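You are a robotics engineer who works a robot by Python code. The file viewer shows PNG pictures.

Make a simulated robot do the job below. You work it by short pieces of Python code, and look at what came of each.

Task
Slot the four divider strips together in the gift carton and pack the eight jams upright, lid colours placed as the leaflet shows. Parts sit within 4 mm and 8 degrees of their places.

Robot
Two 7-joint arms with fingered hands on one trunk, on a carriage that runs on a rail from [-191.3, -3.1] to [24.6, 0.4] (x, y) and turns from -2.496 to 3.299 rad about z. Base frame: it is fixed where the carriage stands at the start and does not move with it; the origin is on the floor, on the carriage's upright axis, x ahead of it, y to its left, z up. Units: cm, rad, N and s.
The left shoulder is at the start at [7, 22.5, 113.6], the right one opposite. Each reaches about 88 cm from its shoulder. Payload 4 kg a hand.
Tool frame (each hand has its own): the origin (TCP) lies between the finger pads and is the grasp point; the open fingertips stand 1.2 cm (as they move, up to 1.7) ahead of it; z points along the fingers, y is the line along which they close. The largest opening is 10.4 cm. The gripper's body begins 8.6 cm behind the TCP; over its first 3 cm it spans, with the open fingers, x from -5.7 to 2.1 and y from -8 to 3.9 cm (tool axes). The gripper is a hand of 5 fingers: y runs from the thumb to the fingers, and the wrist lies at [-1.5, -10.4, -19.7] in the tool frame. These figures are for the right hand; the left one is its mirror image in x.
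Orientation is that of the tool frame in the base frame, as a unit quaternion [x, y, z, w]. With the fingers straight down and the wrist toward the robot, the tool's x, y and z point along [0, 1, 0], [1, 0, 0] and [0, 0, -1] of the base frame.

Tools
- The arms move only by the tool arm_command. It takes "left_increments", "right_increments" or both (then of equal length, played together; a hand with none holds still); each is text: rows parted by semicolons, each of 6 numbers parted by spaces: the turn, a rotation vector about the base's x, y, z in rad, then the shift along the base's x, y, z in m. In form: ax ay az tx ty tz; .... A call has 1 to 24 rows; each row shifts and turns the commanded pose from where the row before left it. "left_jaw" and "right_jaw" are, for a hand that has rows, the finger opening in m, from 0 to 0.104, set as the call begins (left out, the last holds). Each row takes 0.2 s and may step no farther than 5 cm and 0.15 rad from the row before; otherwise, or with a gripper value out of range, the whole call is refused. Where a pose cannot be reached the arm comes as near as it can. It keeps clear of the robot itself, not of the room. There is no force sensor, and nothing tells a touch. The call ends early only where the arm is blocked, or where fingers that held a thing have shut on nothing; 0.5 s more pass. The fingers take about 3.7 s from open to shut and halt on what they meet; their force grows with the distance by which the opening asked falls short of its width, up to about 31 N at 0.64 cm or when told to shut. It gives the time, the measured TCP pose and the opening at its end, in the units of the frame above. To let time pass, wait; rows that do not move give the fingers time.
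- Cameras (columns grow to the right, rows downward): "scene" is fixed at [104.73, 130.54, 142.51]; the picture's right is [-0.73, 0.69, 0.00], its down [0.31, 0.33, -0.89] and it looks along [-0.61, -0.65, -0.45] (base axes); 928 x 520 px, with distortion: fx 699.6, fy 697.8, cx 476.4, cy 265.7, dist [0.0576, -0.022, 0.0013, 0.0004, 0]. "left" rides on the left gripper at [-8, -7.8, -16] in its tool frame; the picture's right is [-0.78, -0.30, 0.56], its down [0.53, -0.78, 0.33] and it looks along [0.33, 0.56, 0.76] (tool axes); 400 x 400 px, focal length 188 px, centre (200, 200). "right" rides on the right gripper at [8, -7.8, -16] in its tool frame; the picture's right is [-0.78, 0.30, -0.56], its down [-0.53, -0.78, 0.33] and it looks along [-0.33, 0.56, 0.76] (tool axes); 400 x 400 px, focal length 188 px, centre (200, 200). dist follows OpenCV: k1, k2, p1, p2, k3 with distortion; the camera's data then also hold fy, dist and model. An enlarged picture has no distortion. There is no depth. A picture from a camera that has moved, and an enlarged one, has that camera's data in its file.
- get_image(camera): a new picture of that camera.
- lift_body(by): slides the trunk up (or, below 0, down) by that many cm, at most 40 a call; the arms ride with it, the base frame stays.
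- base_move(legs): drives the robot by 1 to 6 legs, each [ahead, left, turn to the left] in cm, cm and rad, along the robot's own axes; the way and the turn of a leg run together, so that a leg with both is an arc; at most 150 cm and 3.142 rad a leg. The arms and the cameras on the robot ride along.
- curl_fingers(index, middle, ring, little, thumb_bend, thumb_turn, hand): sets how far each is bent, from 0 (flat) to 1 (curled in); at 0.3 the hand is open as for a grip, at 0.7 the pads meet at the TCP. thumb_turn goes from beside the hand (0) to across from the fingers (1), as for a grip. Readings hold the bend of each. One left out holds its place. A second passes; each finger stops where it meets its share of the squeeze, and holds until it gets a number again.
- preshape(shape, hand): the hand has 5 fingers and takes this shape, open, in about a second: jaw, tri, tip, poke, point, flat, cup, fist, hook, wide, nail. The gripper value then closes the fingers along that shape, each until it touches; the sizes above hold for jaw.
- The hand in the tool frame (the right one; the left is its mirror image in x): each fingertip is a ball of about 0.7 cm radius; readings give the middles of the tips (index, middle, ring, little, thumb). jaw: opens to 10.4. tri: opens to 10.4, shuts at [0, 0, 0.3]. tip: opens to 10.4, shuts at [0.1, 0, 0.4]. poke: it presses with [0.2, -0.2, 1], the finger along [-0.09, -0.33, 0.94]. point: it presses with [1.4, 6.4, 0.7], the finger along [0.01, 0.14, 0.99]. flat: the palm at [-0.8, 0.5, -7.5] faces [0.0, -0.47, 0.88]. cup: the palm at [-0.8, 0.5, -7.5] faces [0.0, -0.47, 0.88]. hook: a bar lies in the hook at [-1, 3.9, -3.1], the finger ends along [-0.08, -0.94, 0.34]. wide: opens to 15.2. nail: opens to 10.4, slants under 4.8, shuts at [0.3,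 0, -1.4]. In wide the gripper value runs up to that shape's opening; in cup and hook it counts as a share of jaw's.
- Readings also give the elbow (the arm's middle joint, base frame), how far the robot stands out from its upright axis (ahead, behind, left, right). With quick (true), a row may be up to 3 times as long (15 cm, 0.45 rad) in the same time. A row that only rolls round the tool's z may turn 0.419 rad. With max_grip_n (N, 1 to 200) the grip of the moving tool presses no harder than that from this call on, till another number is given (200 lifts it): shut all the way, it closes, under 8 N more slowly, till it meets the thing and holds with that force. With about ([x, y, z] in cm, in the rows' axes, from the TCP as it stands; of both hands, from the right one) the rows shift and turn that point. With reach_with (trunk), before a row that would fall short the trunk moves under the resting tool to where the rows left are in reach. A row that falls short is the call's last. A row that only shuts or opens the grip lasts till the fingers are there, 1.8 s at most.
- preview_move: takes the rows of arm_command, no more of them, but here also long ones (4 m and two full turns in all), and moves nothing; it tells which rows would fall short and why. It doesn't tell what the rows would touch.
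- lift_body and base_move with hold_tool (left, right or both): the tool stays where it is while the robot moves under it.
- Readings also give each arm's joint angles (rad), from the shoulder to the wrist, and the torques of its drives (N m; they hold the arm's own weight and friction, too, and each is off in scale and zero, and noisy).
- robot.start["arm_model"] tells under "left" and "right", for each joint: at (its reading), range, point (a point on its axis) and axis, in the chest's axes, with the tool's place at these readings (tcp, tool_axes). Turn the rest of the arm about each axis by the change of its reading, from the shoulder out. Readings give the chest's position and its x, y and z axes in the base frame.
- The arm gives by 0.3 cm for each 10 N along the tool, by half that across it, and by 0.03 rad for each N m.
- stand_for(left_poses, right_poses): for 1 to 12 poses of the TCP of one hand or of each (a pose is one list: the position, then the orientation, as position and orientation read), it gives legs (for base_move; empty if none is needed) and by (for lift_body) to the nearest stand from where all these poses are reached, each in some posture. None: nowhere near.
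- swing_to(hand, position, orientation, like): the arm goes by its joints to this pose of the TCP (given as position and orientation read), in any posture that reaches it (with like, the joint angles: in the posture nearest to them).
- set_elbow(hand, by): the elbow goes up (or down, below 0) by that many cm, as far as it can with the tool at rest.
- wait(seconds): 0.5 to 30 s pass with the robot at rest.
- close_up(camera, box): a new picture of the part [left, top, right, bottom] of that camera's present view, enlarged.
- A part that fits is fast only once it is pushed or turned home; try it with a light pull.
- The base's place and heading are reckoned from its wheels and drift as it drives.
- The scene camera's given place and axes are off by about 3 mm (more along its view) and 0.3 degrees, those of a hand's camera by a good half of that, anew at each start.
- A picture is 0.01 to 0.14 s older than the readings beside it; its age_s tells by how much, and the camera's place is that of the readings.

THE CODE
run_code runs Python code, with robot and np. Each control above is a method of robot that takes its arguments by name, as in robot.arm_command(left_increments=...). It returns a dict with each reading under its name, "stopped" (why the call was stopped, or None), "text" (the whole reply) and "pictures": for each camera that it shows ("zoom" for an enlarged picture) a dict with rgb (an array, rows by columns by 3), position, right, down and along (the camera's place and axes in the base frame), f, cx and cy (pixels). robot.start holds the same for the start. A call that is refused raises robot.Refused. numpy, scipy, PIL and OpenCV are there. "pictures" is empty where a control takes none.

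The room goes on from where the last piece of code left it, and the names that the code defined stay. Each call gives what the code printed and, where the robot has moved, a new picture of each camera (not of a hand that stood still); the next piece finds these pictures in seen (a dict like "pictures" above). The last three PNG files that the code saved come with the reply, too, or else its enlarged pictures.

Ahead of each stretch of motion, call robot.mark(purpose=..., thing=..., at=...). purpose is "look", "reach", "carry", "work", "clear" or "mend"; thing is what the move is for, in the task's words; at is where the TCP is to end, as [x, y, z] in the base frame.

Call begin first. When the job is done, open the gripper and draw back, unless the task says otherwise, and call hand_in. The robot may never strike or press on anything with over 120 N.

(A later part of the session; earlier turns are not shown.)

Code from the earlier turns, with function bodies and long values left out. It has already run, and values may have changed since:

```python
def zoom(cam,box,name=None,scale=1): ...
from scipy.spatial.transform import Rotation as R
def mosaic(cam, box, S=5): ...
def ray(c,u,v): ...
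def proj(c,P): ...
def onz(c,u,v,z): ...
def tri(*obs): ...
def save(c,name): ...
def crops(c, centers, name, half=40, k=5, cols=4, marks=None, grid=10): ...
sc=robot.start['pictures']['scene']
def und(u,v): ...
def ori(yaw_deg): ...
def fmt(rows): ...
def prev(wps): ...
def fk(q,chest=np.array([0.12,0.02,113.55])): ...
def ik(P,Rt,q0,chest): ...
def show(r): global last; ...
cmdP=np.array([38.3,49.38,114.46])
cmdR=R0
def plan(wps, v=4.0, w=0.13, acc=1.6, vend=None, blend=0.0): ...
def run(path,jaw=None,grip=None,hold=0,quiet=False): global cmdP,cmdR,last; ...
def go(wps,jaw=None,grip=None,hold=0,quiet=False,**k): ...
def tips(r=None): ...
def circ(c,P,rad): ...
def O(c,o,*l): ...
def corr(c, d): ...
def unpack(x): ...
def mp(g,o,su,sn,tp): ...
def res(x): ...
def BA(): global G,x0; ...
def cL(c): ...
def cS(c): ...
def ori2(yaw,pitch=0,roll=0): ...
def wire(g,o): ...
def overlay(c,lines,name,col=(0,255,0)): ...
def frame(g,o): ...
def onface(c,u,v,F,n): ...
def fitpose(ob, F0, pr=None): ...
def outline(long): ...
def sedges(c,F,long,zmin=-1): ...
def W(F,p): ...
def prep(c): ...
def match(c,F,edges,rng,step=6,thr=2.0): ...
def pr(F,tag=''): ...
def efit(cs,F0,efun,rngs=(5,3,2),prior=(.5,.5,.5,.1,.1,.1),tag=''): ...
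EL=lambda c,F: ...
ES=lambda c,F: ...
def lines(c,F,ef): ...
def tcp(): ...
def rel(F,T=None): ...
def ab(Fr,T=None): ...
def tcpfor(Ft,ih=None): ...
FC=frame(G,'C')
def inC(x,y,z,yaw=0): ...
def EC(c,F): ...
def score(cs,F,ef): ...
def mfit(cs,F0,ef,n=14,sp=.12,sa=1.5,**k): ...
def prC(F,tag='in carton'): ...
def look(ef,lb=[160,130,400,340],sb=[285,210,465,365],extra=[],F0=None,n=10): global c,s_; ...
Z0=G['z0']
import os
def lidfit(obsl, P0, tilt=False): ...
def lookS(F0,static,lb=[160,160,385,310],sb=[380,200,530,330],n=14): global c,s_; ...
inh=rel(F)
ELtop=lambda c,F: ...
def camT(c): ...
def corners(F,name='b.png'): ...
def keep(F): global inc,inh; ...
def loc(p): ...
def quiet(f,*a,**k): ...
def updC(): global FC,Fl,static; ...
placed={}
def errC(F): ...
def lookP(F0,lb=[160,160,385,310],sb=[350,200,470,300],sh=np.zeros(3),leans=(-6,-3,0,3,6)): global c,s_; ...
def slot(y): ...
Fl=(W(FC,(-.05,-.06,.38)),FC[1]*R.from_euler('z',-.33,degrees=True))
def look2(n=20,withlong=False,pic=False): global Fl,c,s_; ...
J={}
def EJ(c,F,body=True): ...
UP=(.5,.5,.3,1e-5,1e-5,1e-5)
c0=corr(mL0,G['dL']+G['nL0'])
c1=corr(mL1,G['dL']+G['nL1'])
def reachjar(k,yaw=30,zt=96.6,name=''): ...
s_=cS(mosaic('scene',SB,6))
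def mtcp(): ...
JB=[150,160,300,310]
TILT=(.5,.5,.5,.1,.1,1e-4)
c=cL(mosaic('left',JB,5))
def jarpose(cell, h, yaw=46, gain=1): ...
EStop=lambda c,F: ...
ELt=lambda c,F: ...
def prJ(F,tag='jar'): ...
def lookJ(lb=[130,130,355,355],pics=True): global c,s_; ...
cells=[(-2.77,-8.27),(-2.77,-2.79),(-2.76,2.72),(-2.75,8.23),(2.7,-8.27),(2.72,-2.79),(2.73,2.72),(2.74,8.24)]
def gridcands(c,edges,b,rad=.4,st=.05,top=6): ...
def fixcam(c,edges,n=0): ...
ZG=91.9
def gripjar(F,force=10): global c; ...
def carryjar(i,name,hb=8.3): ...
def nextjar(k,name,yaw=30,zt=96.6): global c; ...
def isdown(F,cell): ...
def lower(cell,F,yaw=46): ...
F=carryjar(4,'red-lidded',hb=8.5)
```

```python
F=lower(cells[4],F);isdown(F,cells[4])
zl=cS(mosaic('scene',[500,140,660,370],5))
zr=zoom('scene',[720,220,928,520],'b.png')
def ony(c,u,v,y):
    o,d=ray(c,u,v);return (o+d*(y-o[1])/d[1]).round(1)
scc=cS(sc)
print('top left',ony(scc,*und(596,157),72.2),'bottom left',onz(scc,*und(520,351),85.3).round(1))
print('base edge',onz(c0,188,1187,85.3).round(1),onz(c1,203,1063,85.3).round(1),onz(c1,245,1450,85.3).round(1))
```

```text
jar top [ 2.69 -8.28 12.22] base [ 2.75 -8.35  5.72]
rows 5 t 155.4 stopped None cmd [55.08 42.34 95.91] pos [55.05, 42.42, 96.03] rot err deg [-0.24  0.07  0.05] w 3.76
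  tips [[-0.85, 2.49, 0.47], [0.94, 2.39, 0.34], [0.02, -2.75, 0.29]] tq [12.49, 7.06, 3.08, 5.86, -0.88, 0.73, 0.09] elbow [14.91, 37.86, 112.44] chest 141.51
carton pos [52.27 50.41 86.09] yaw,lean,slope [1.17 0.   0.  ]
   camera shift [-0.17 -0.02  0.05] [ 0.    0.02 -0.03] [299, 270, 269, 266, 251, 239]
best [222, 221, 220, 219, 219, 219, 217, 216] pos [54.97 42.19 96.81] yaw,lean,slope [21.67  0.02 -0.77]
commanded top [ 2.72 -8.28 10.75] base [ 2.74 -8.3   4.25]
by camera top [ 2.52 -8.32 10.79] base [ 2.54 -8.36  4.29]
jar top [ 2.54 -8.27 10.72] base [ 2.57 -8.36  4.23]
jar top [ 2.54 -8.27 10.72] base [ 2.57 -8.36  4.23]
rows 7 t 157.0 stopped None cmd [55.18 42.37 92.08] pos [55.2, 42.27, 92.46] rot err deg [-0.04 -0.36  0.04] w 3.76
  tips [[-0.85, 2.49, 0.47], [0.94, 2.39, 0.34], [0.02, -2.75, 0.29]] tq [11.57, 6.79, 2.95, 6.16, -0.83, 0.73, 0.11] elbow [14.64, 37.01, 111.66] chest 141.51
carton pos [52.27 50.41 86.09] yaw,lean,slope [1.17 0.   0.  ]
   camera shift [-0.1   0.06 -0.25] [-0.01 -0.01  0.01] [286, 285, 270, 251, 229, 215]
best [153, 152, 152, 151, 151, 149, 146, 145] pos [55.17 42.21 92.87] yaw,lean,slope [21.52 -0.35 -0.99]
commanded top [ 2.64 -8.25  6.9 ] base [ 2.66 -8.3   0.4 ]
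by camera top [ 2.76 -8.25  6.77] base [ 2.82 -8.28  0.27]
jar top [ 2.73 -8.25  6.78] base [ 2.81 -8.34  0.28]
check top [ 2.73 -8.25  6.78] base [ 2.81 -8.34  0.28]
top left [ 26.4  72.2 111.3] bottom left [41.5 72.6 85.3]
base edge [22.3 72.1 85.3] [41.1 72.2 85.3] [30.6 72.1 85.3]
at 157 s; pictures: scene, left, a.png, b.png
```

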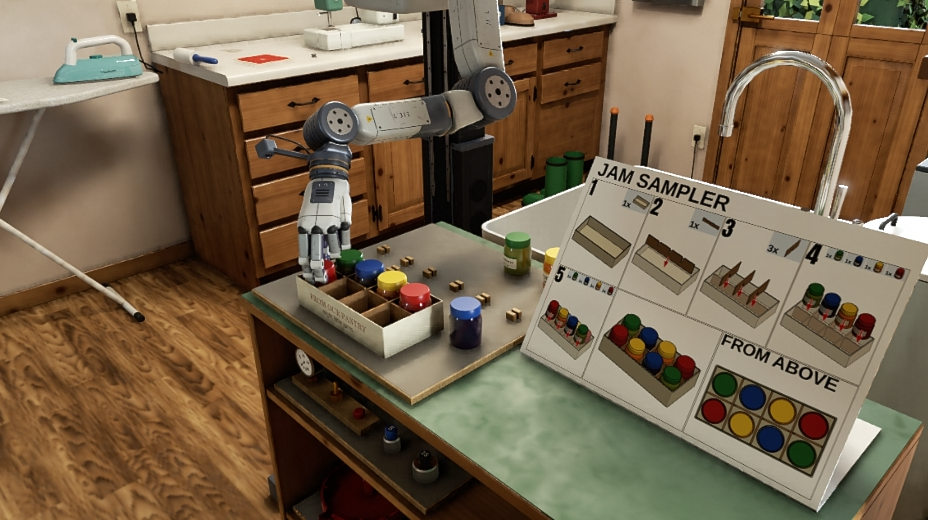

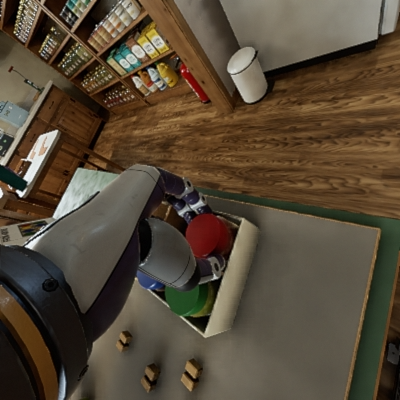

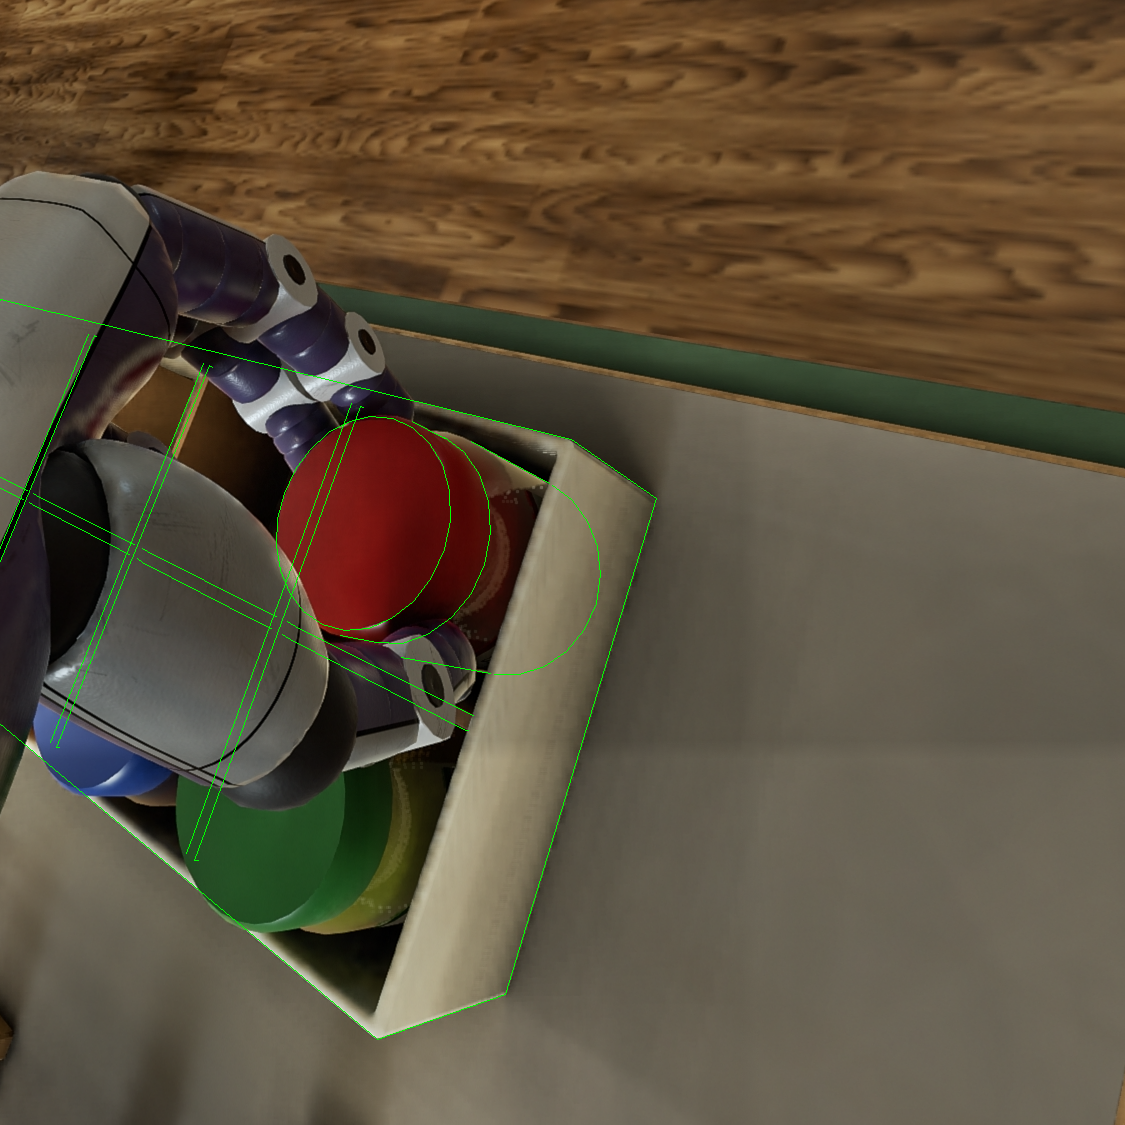

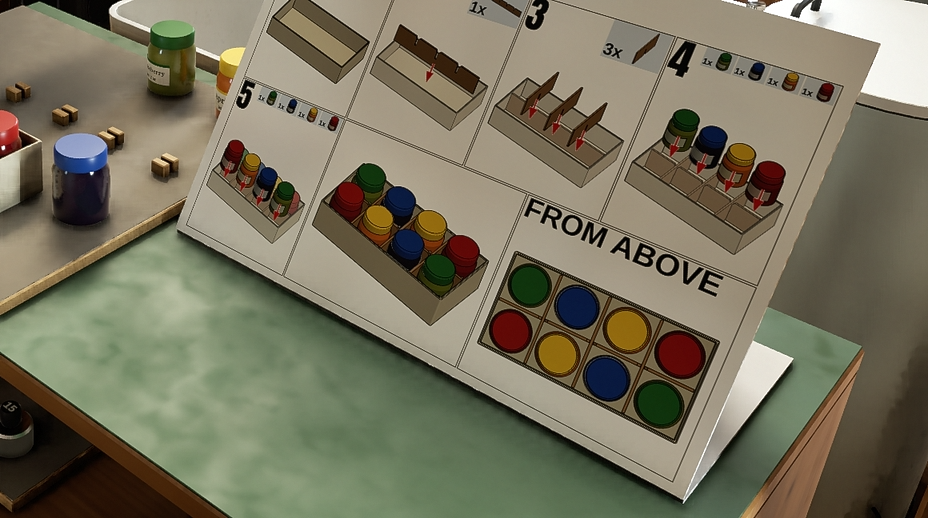

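```python
F=nextjar('yel2','yellow-lidded',yaw=40)
F=gripjar(F)
F=carryjar(5,'yellow-lidded',hb=8.5)
```

```text
rows 1 t 158.7 stopped None cmd [55.18 42.37 92.08] pos [55.2, 42.24, 92.46] rot err deg [-0.09 -0.46  0.03] w 6.61
  tips [[-0.92, 3.82, 0.44], [0.94, 3.76, 0.38], [-0.07, -4.37, 0.28]] tq [10.95, 6.81, 2.89, 5.55, -0.83, 0.53, 0.08] elbow [14.64, 37.01, 111.66] chest 141.51
rows 19 t 162.9 stopped None cmd [24.04 64.44 91.9 ] pos [24.06, 64.36, 92.27] rot err deg [-0.29  0.04  0.09] w 6.15
  tips [[-0.92, 3.82, 0.44], [0.94, 3.76, 0.38], [0.03, -3.8, 0.36]] tq [-2.44, 8.49, 5.89, 3.26, -0.35, 0.88, 0.07] elbow [-11.38, 43.58, 122.58] chest 141.72
best [130, 117, 113, 107, 107, 106, 97, 91] pos [24.11 64.39 92.55] yaw,lean,slope [ 0.  0. -0.]
lid in tool [-0.01  0.07 -0.28]
trim [ 0.05  0.03 -0.1 ]
rows 1 t 164.6 stopped None cmd [24.04 64.44 91.9 ] pos [24.08, 64.37, 92.29] rot err deg [-0.39  0.09  0.05] w 3.56
  tips [[-0.88, 2.49, 0.39], [0.93, 2.53, 0.37], [0.01, -2.67, 0.37]] tq [-3.24, 8.83, 5.45, 2.96, -0.22, 0.72, 0.03] elbow [-11.38, 43.58, 122.58] chest 141.72
best [130, 129, 128, 128, 128, 127, 127, 127] pos [24.06 64.38 92.5 ] yaw,lean,slope [-0.24 -0.1   0.07]
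lid in tool [ 0.02 -0.   -0.21]
rows 21 t 169.2 stopped None cmd [55.07 47.77 97.54] pos [55.08, 47.77, 97.79] rot err deg [-0.25 -0.23 -0.16] w 3.6
  tips [[-0.88, 2.49, 0.39], [0.93, 2.53, 0.37], [0.01, -2.67, 0.37]] tq [11.27, 9.74, 4.14, 5.64, -0.67, 0.86, 0.04] elbow [14.25, 40.51, 113.62] chest 141.59
carton pos [52.27 50.39 86.09] yaw,lean,slope [1.12 0.   0.  ]
   camera shift [-0.1  -0.11 -0.15] [-0.   -0.02  0.01] [394, 376, 371, 366, 359, 353]
best [186, 185, 184, 183, 183, 181, 180, 180] pos [54.88 47.54 97.99] yaw,lean,slope [ 5.56 -0.37  0.02]
commanded top [ 2.78 -2.74 12.05] base [ 2.78 -2.73  5.55]
by camera top [ 2.59 -2.88 11.91] base [ 2.63 -2.88  5.41]
jar top [ 2.55 -2.91 11.9 ] base [ 2.59 -2.9   5.4 ]
at 169 s; pictures: scene, left, a.png, b.png
```

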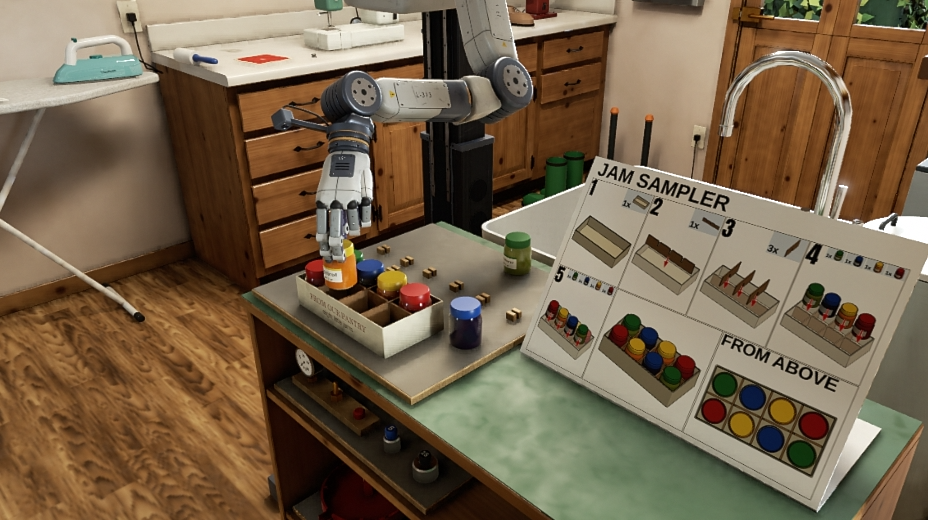

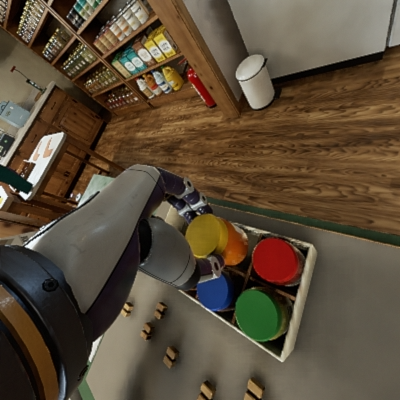

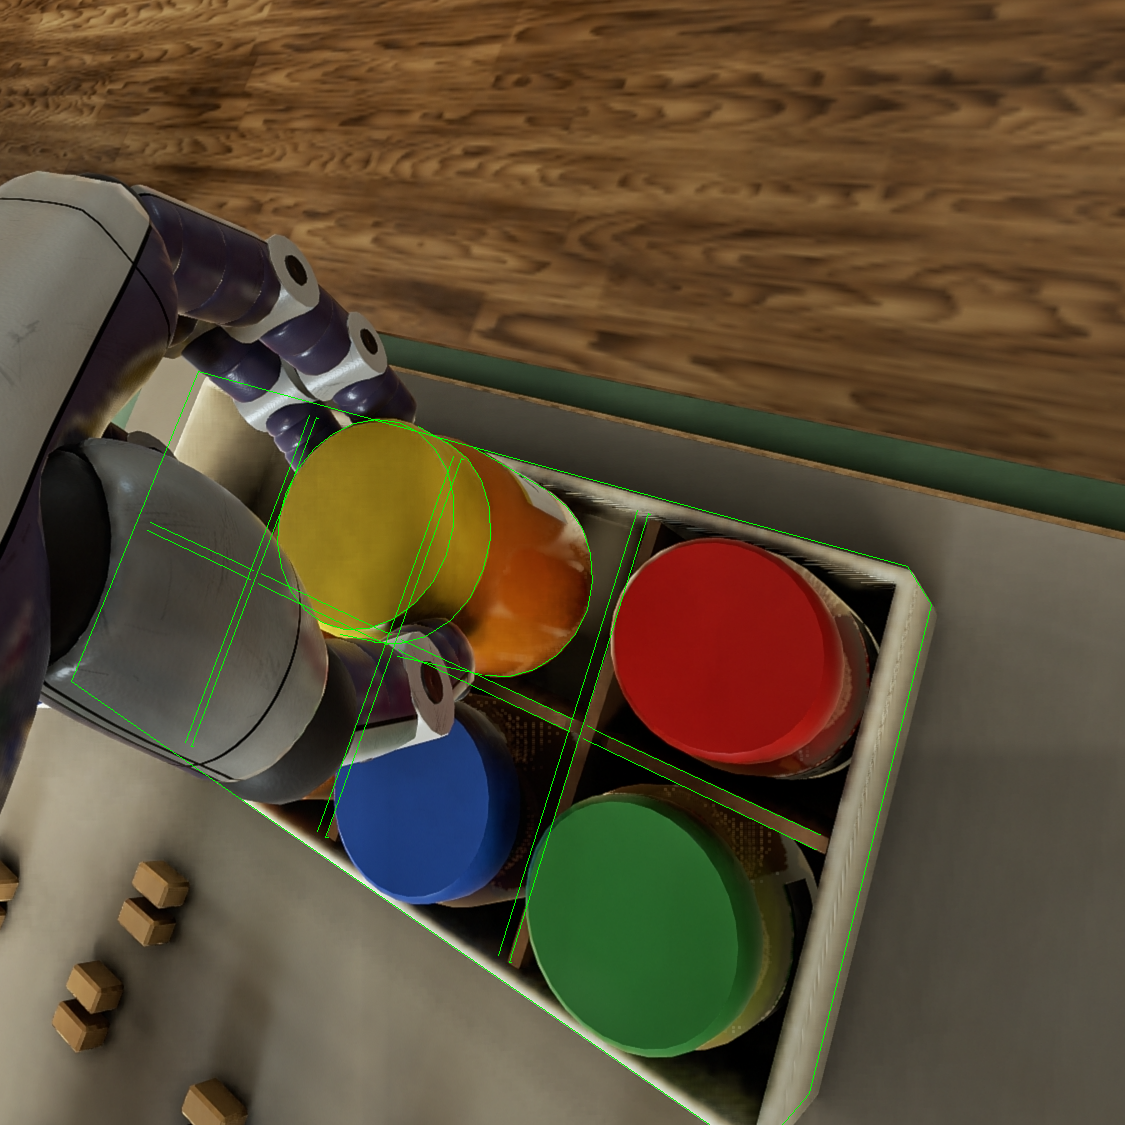

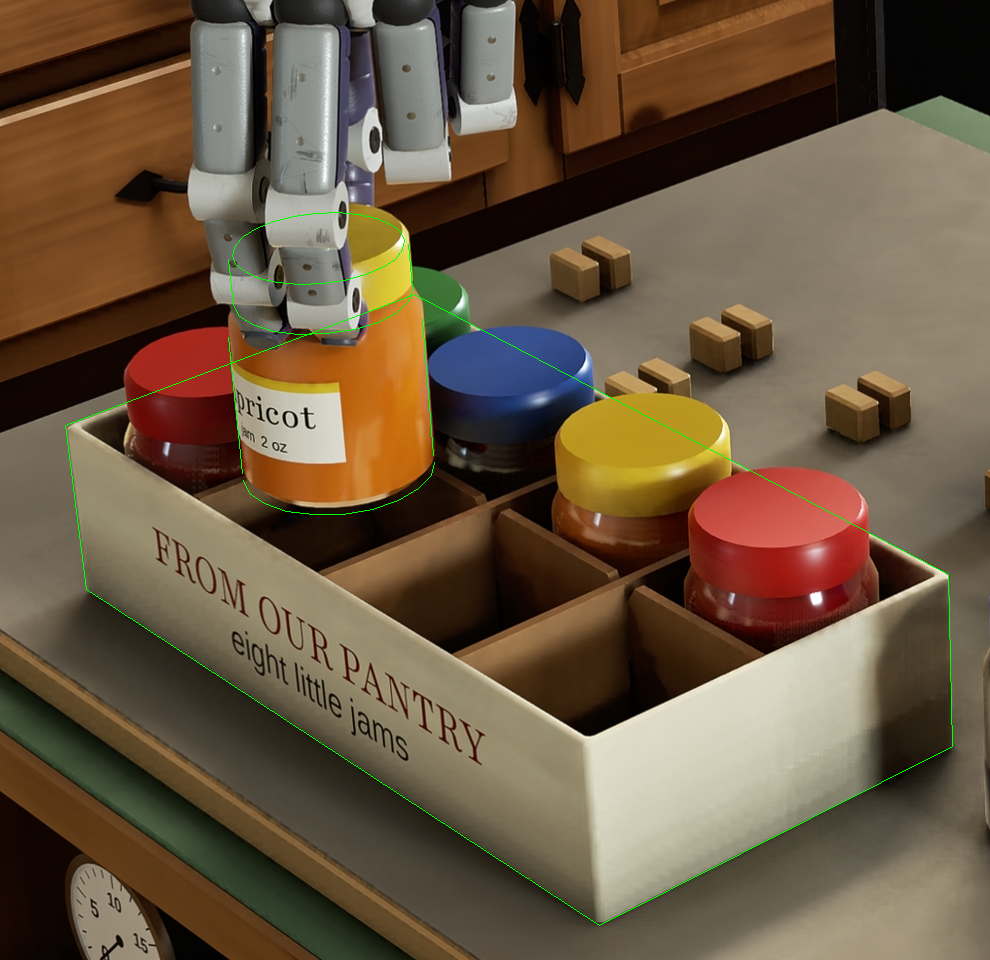

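```python
ELid=lambda c,F:EJ(c,F,False)
def fixcams(c,edges,top=10):
    o=np.array(c['position'],float);E=[e-o for e in edges];ef=lambda c,F:E;out=[];b=np.array([-.1,.08,0])
    for d in gridcands(c,edges,b,top=top)+[b]:
        F=quiet(efit,[c],(o-d,R.identity()),ef,rngs=(4,3,2,2),prior=(.02,.02,.02,.0003,.0003,.0003))
        e=dict(c);Ri=F[1].inv();e.update(position=o+Ri.apply(o-F[0]),right=Ri.apply(c['right']),down=Ri.apply(c['down']),along=Ri.apply(c['along']))
        out.append((score([c],F,ef)-100*((F[0]+b-o)**2).sum(),e))
    return sorted(out,key=lambda a:-a[0])
packed={}
def notepacked(n):
    for i in range(n):
        if i not in packed:
            Fi=quiet(mfit,[s_],inC(*cells[i],Z0+6.92),ELid,n=8,sp=.05,sa=0,prior=(.5,.5,1e-4,1e-5,1e-5,1e-5))
            p=onz(s_,*proj(s_,Fi[0]),Z0+6.92);packed[i]=(p,R.identity());print('packed',i,FC[1].inv().apply(p-FC[0]).round(2))
notepacked(5)
def lookJ(lb=[130,130,355,355],pics=True):
    global c,s_
    cr=cL(mosaic('left',lb,5));s_=cS(mosaic('scene',[285,205,450,365],6));updC();prep(cr)
    E=lines(cr,FC,EC)+lines(cr,Fl,ELt)+[l for k in placed for l in lines(cr,placed[k],EStop)]+[l for k in packed for l in lines(cr,packed[k],ELid)]
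    out=[]
    for sc_,ci in fixcams(cr,E)[:6]:
        Fi=quiet(mfit,[ci,s_],ab(inc,camT(ci)),EJ,n=7,sp=.08,sa=1,prior=TILT);sj=score([ci,s_],Fi,EJ);out.append((sc_+2*sj,ci,Fi,int(sc_),int(sj)))
    out.sort(key=lambda a:-a[0]);c=out[0][1];print('  ',[(tuple((a[1]['position']-cr['position']).round(2).tolist()),a[3],a[4]) for a in out[:4]])
    F=mfit([c,s_],out[0][2],EJ,n=14,sp=.06,sa=1,prior=TILT);prJ(ab(inh),'commanded');prJ(F);keep(F)
    if pics: overlay(c,lines(c,F,EJ)+E,'a.png');overlay(s_,lines(s_,F,EJ)+lines(s_,FC,EC),'b.png')
    return F
F=lookJ()
```

```text
packed 0 [-2.65 -8.21  6.92]
packed 1 [-2.74 -2.84  6.92]
packed 2 [-2.81  2.7   6.92]
packed 3 [-2.66  8.23  6.92]
packed 4 [ 2.82 -8.28  6.92]
carton pos [52.27 50.39 86.09] yaw,lean,slope [ 1.12  0.   -0.  ]
   [((-0.07, -0.06, 0.06), 557, 220), ((-0.08, 0.0, 0.02), 557, 201), ((-0.09, 0.02, 0.01), 552, 201), ((-0.09, 0.01, -0.06), 552, 193)]
best [223, 223, 223, 223, 223, 223, 222, 221] pos [54.89 47.56 98.34] yaw,lean,slope [ 5.78 -0.4   0.35]
commanded top [ 2.55 -2.91 11.9 ] base [ 2.59 -2.9   5.4 ]
jar top [ 2.56 -2.89 12.26] base [ 2.6  -2.85  5.76]
at 169 s; pictures: a.png, b.png
```

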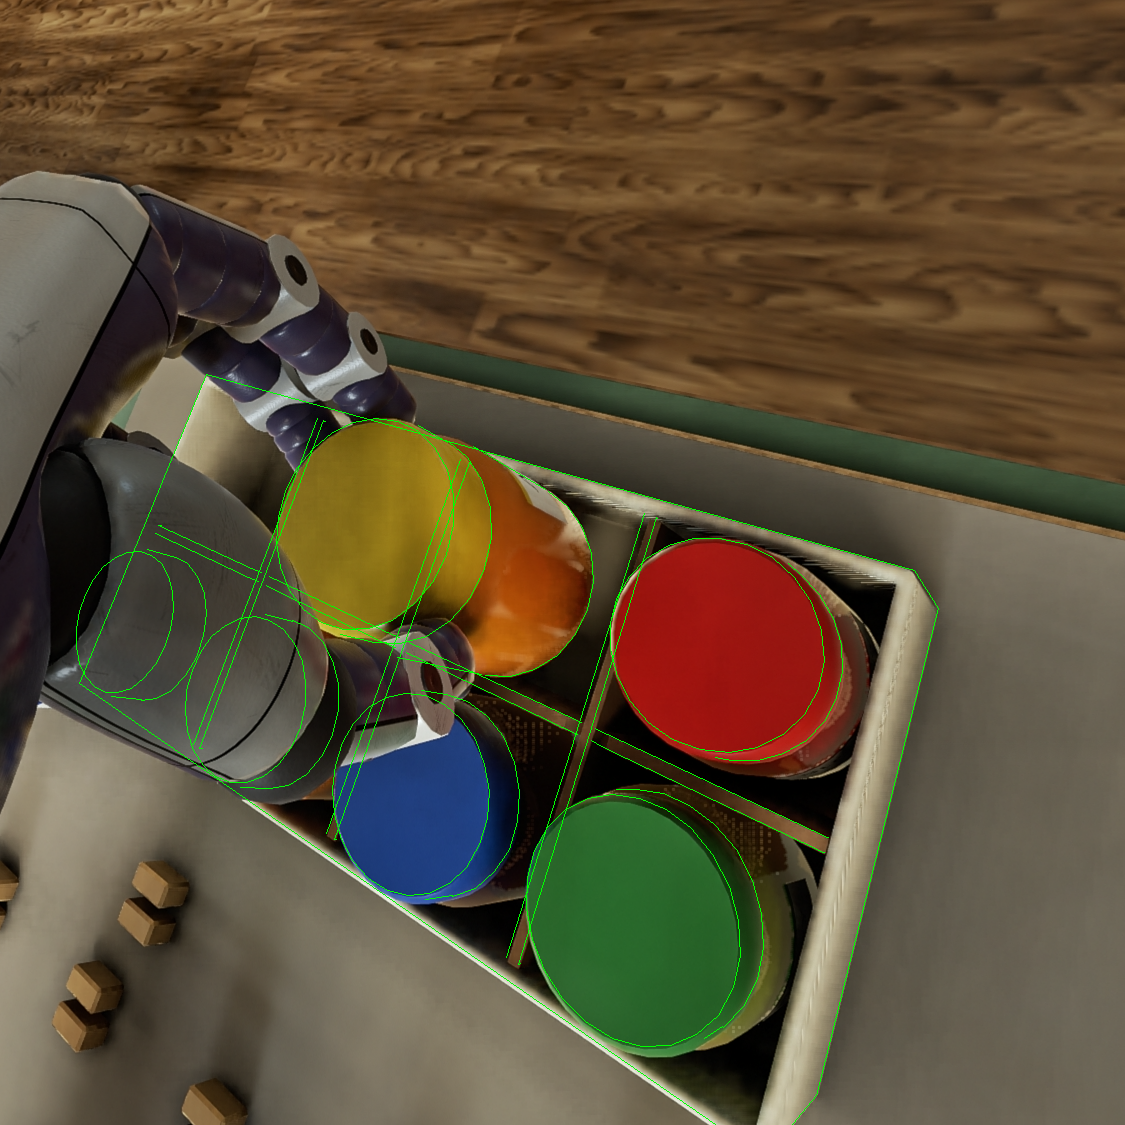

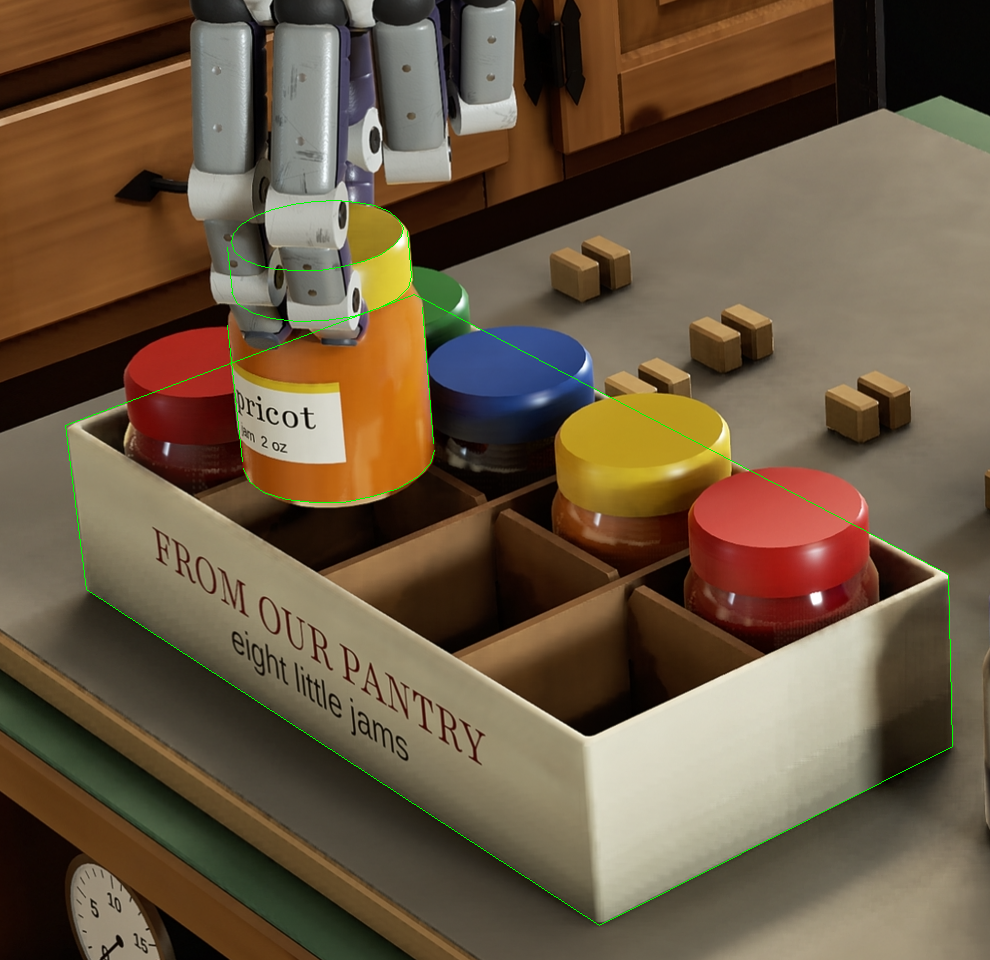

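```python
F=lower(cells[5],F);isdown(F,cells[5])
F=nextjar('blue2','blue-lidded',yaw=44)
s_=cS(mosaic('scene',[285,205,450,365],6));notepacked(6)
F=gripjar(F)
F=carryjar(6,'blue-lidded',hb=8.5)
```

```text
jar top [ 2.56 -2.89 12.26] base [ 2.6  -2.85  5.76]
rows 5 t 170.5 stopped None cmd [55.18 47.82 96.03] pos [55.21, 47.84, 96.22] rot err deg [-0.17 -0.51 -0.06] w 3.6
  tips [[-0.88, 2.49, 0.39], [0.93, 2.53, 0.37], [0.01, -2.67, 0.37]] tq [11.52, 8.84, 3.71, 5.85, -0.82, 0.88, 0.11] elbow [14.34, 40.41, 113.01] chest 141.59
carton pos [52.27 50.39 86.09] yaw,lean,slope [ 1.13  0.   -0.  ]
   [((-0.13, -0.03, -0.07), 605, 219), ((-0.16, 0.04, -0.07), 612, 215), ((-0.18, 0.02, -0.11), 611, 212), ((-0.15, -0.09, 0.16), 550, 211)]
best [219, 218, 218, 218, 218, 217, 217, 217] pos [55.03 47.7  96.81] yaw,lean,slope [ 5.7  -0.39  0.26]
commanded top [ 2.68 -2.83 10.75] base [ 2.69 -2.81  4.25]
jar top [ 2.71 -2.75 10.72] base [ 2.75 -2.71  4.22]
jar top [ 2.71 -2.75 10.72] base [ 2.75 -2.71  4.22]
rows 7 t 172.1 stopped None cmd [55.17 47.78 92.21] pos [55.07, 47.82, 92.61] rot err deg [-0.29 -0.32  0.05] w 3.6
  tips [[-0.88, 2.49, 0.39], [0.93, 2.53, 0.37], [0.01, -2.67, 0.37]] tq [11.24, 8.43, 3.43, 5.76, -0.8, 0.8, 0.12] elbow [14.6, 39.0, 112.49] chest 141.59
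carton pos [52.27 50.4  86.09] yaw,lean,slope [ 1.13  0.   -0.  ]
   [((-0.09, -0.0, -0.01), 628, 179), ((-0.1, 0.01, -0.01), 611, 178), ((-0.12, 0.03, -0.04), 560, 171), ((-0.08, -0.02, 0.13), 561, 169)]
best [179, 179, 178, 177, 177, 177, 176, 176] pos [54.99 47.71 92.98] yaw,lean,slope [ 5.73 -0.03 -0.61]
commanded top [ 2.71 -2.79  6.9 ] base [ 2.73 -2.77  0.4 ]
jar top [ 2.67 -2.74  6.89] base [ 2.68 -2.81  0.39]
check top [ 2.67 -2.74  6.89] base [ 2.68 -2.81  0.39]
rows 1 t 173.6 stopped None cmd [55.17 47.78 92.21] pos [55.05, 47.79, 92.59] rot err deg [-0.29 -0.32  0.05] w 6.28
  tips [[-0.89, 3.72, 0.38], [0.89, 3.81, 0.46], [-0.02, -3.93, 0.32]] tq [11.19, 8.66, 3.21, 5.44, -0.63, 0.64, 0.04] elbow [14.6, 39.0, 112.49] chest 141.59
rows 14 t 176.9 stopped None cmd [46.35 66.11 91.9 ] pos [46.42, 66.04, 92.23] rot err deg [-0.27 -0.16 -0.16] w 6.28
  tips [[-0.89, 3.72, 0.38], [0.89, 3.81, 0.46], [-0.02, -3.93, 0.32]] tq [7.28, 13.79, 4.74, 4.65, -0.46, 0.91, 0.1] elbow [8.83, 46.37, 117.5] chest 141.64
best [132, 131, 129, 126, 117, 116, 112, 111] pos [46.42 66.23 92.44] yaw,lean,slope [ 0. -0. -0.]
lid in tool [ 0.14  0.13 -0.21]
packed 5 [ 2.64 -2.79  6.92]
trim [-0.    0.19 -0.17]
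rows 5 t 178.4 stopped None cmd [46.35 66.25 91.77] pos [46.28, 66.33, 91.86] rot err deg [-0.27 -0.16 -0.16] w 3.76
  tips [[-0.92, 2.54, 0.33], [0.93, 2.35, 0.32], [-0.01, -2.79, 0.31]] tq [7.16, 13.84, 4.39, 4.28, -0.35, 0.74, 0.05] elbow [8.75, 46.42, 117.44] chest 141.64
best [133, 133, 133, 133, 133, 132, 130, 130] pos [46.35 66.11 92.5 ] yaw,lean,slope [ 0.15 -1.11  0.29]
lid in tool [-0.21 -0.08 -0.64]
rows 15 t 181.9 stopped None cmd [54.92 53.33 97.41] pos [54.88, 53.37, 97.7] rot err deg [-0.25 -0.43 -0.42] w 3.51
  tips [[-1.0, 2.47, 0.38], [0.93, 2.35, 0.32], [-0.01, -2.79, 0.31]] tq [11.68, 11.02, 4.51, 5.21, -0.68, 0.89, 0.04] elbow [14.42, 43.13, 115.54] chest 141.62
carton pos [52.26 50.4  86.09] yaw,lean,slope [ 1.15  0.   -0.  ]
   [((-0.08, -0.03, -0.21), 803, 182), ((-0.13, 0.07, -0.14), 789, 186), ((-0.07, 0.02, -0.2), 799, 179), ((-0.08, 0.13, -0.25), 797, 160)]
best [186, 185, 182, 182, 181, 181, 180, 179] pos [54.83 53.08 98.26] yaw,lean,slope [1.97 0.01 1.46]
commanded top [ 2.73  2.73 12.05] base [2.79 2.75 5.55]
jar top [ 2.62  2.62 12.17] base [2.62 2.79 5.67]
at 182 s; pictures: scene, left, a.png, b.png
```

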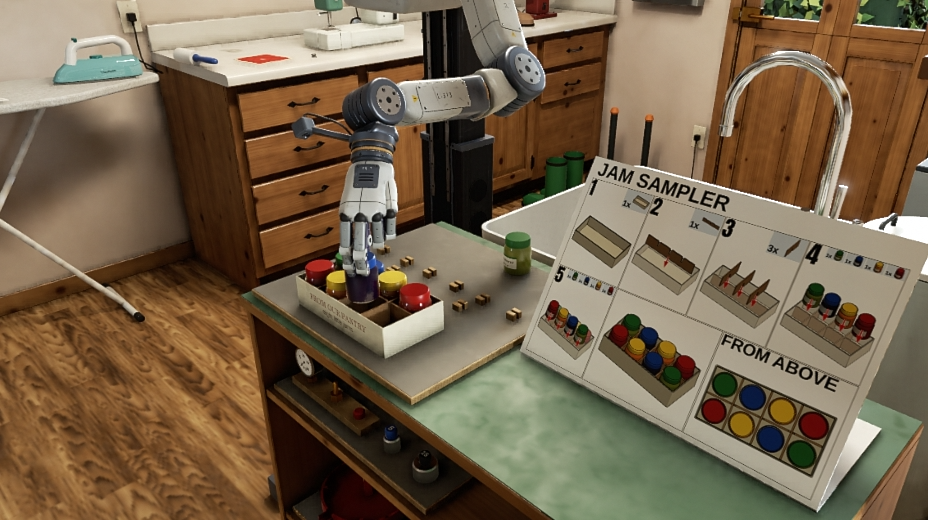

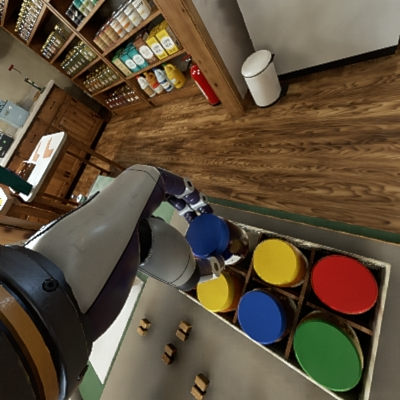

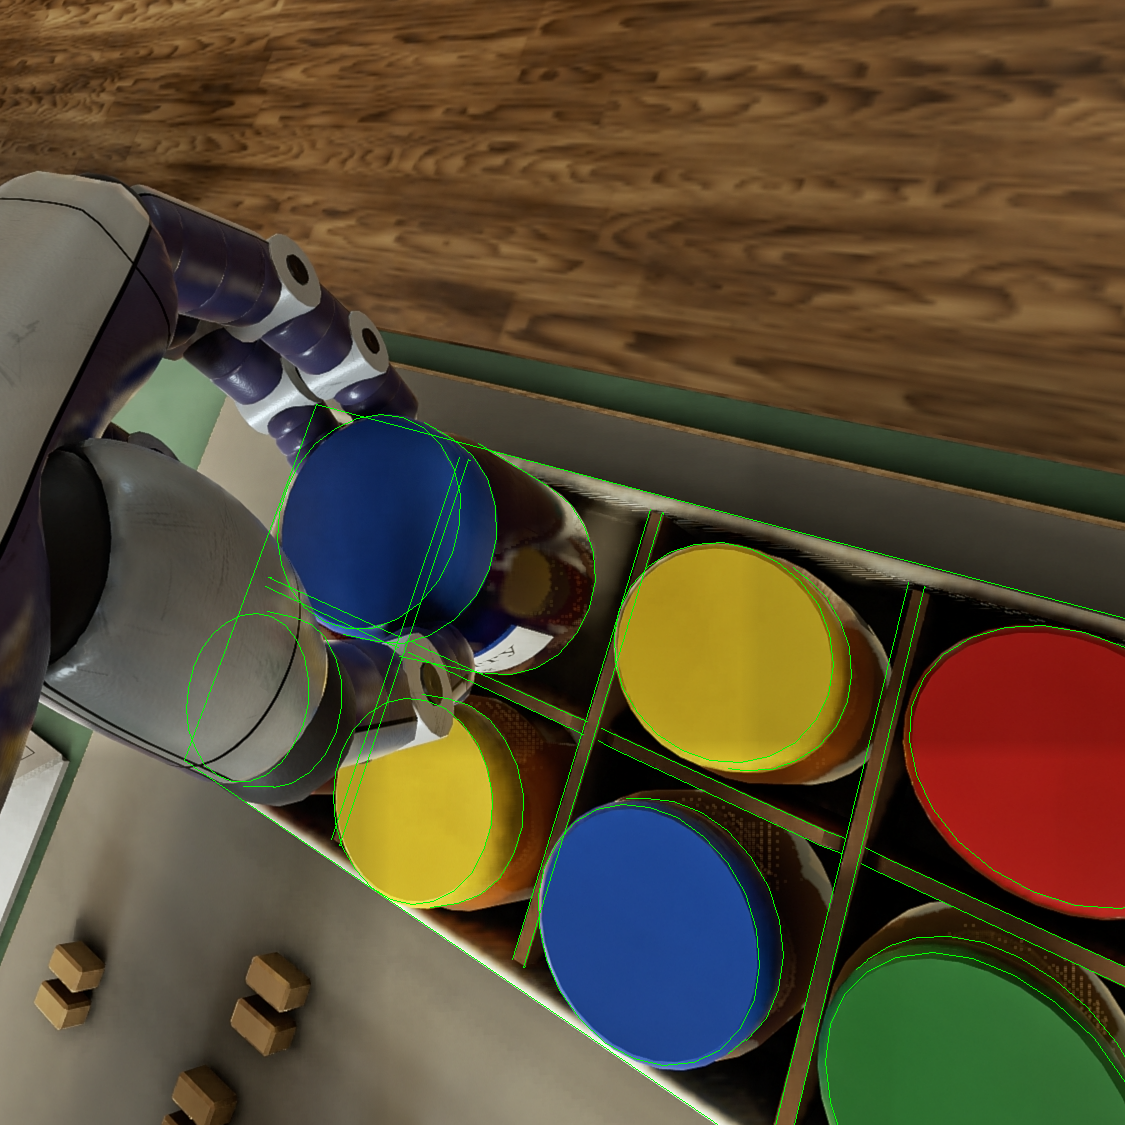

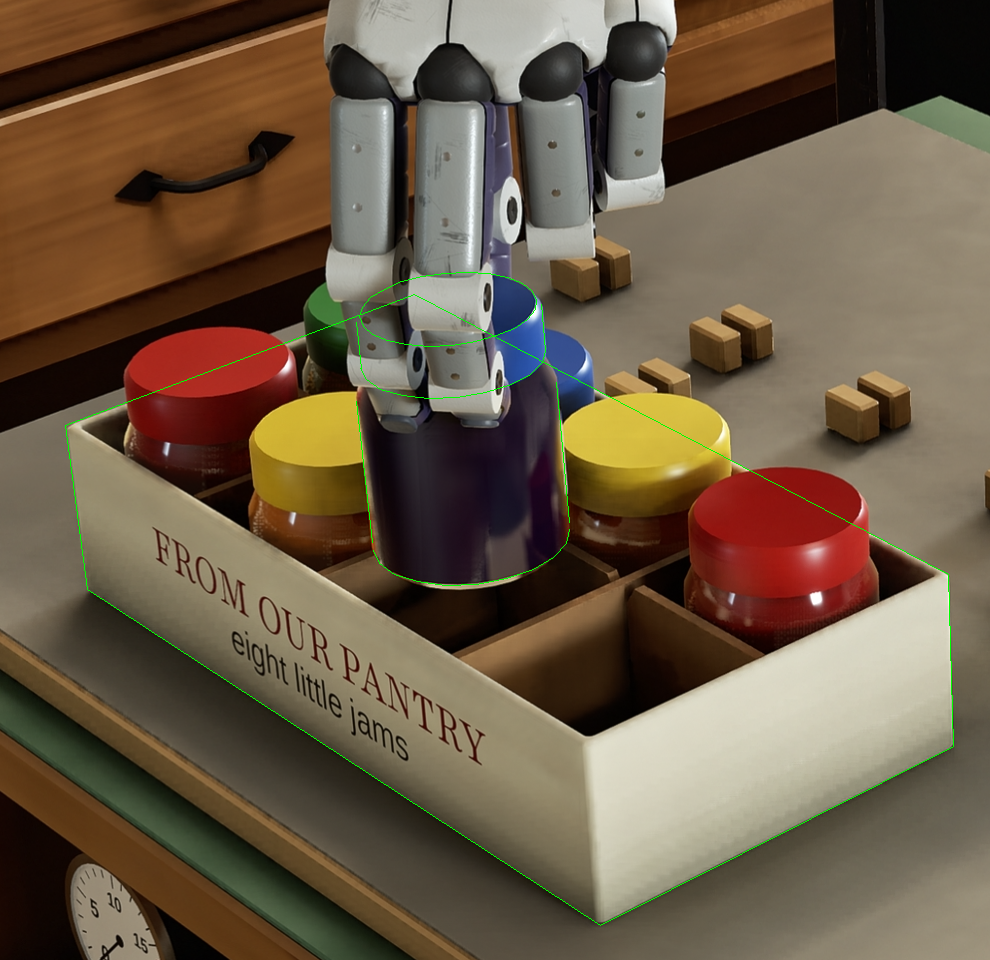

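```python
F=lower(cells[6],F);isdown(F,cells[6])
ZG=91.82
F=nextjar('grn2','green-lidded',yaw=38)
s_=cS(mosaic('scene',[285,205,450,365],6));notepacked(7)
F=gripjar(F)
F=carryjar(7,'green-lidded',hb=8.5)
```

```text
jar top [ 2.62  2.62 12.17] base [2.62 2.79 5.67]
rows 5 t 183.2 stopped None cmd [55.01 53.38 95.99] pos [55.09, 53.42, 96.21] rot err deg [-0.21 -0.31 -0.31] w 3.65
  tips [[-0.87, 2.53, 0.39], [0.89, 2.28, 0.45], [-0.04, -2.9, 0.34]] tq [12.31, 10.8, 4.37, 5.52, -0.76, 0.89, 0.11] elbow [14.25, 43.02, 115.34] chest 141.62
carton pos [52.26 50.4  86.09] yaw,lean,slope [ 1.15  0.   -0.  ]
   [((-0.21, -0.01, -0.26), 833, 196), ((-0.16, 0.02, -0.28), 813, 198), ((-0.16, 0.01, -0.18), 771, 206), ((-0.12, 0.08, -0.18), 781, 196)]
best [201, 200, 200, 200, 198, 198, 198, 197] pos [54.91 53.12 96.82] yaw,lean,slope [ 2.09 -0.78  0.13]
commanded top [ 2.71  2.68 10.75] base [2.71 2.75 4.25]
jar top [ 2.7   2.66 10.73] base [2.78 2.68 4.23]
jar top [ 2.7   2.66 10.73] base [2.78 2.68 4.23]
rows 7 t 185.1 stopped None cmd [55.   53.41 92.16] pos [54.89, 53.47, 92.45] rot err deg [ 0.01 -0.56 -0.31] w 3.41
  tips [[-0.87, 2.53, 0.39], [0.87, 2.43, 0.39], [0.0, -2.77, 0.33]] tq [11.93, 10.15, 3.7, 5.12, -0.52, 0.76, 0.03] elbow [14.5, 41.9, 114.48] chest 141.62
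carton pos [52.26 50.4  86.09] yaw,lean,slope [ 1.15  0.   -0.  ]
   [((-0.16, 0.04, -0.15), 841, 157), ((-0.15, -0.02, -0.13), 809, 162), ((-0.13, 0.08, -0.24), 817, 144), ((-0.12, 0.07, -0.12), 774, 157)]
best [157, 156, 155, 155, 155, 154, 154, 154] pos [54.89 53.23 93.02] yaw,lean,slope [ 2.19 -0.46 -0.13]
commanded top [2.69 2.7  6.9 ] base [2.75 2.71 0.4 ]
jar top [2.68 2.77 6.93] base [2.73 2.76 0.43]
check top [2.68 2.77 6.93] base [2.73 2.76 0.43]
rows 1 t 186.6 stopped None cmd [55.   53.41 92.16] pos [54.87, 53.45, 92.47] rot err deg [ 0.01 -0.56 -0.31] w 6.46
  tips [[-0.89, 3.75, 0.36], [0.89, 3.8, 0.41], [0.0, -3.92, 0.29]] tq [11.14, 10.29, 3.53, 5.13, -0.57, 0.68, 0.07] elbow [14.5, 41.9, 114.48] chest 141.62
rows 17 t 190.3 stopped None cmd [24.12 55.34 91.82] pos [24.02, 55.3, 92.19] rot err deg [-0.31 -0.29 -0.21] w 6.42
  tips [[-0.89, 3.75, 0.36], [0.89, 3.8, 0.41], [0.0, -3.92, 0.29]] tq [-3.26, 6.44, 4.97, 4.34, -0.44, 0.87, 0.05] elbow [-14.28, 39.85, 121.39] chest 141.67
best [138, 137, 118, 118, 118, 96, 89, 69] pos [24.36 55.51 92.41] yaw,lean,slope [ 0.51  0.12 -1.65]
lid in tool [-0.04  0.4  -0.21]
packed 6 [2.74 2.81 6.92]
trim [ 0.34  0.21 -0.16]
rows 5 t 191.8 stopped None cmd [24.37 55.5  91.7 ] pos [24.37, 55.52, 92.01] rot err deg [-0.31 -0.29 -0.21] w 3.68
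  tips [[-0.88, 2.35, 0.4], [0.93, 2.37, 0.35], [0.0, -2.85, 0.33]] tq [-3.46, 6.33, 4.52, 3.88, -0.36, 0.76, 0.04] elbow [-14.27, 39.92, 121.57] chest 141.67
best [130, 130, 130, 130, 130, 129, 128, 120] pos [24.24 55.35 92.54] yaw,lean,slope [ 0.28 -0.73 -0.11]
lid in tool [-0.06 -0.19 -0.54]
rows 19 t 196.0 stopped None cmd [54.96 58.91 97.29] pos [54.92, 58.98, 97.39] rot err deg [-0.16 -0.23 -0.42] w 3.57
  tips [[-0.91, 2.15, 0.33], [0.9, 2.3, 0.4], [0.09, -2.93, 0.31]] tq [12.37, 11.97, 4.17, 5.58, -0.67, 0.92, 0.05] elbow [15.1, 43.98, 116.55] chest 141.63
carton pos [52.27 50.4  86.09] yaw,lean,slope [ 1.15  0.   -0.  ]
   [((-0.02, 0.03, -0.02), 852, 166), ((-0.04, 0.02, -0.03), 854, 164), ((-0.03, 0.02, -0.01), 845, 168), ((-0.03, -0.03, -0.04), 841, 166)]
best [187, 184, 176, 175, 169, 167, 167, 165] pos [54.62 58.89 98.04] yaw,lean,slope [ 8.04 -0.05 -0.3 ]
commanded top [ 2.76  8.28 12.05] base [2.8  8.28 5.55]
jar top [ 2.52  8.44 11.95] base [2.53 8.4  5.45]
at 196 s; pictures: scene, left, a.png, b.png
```

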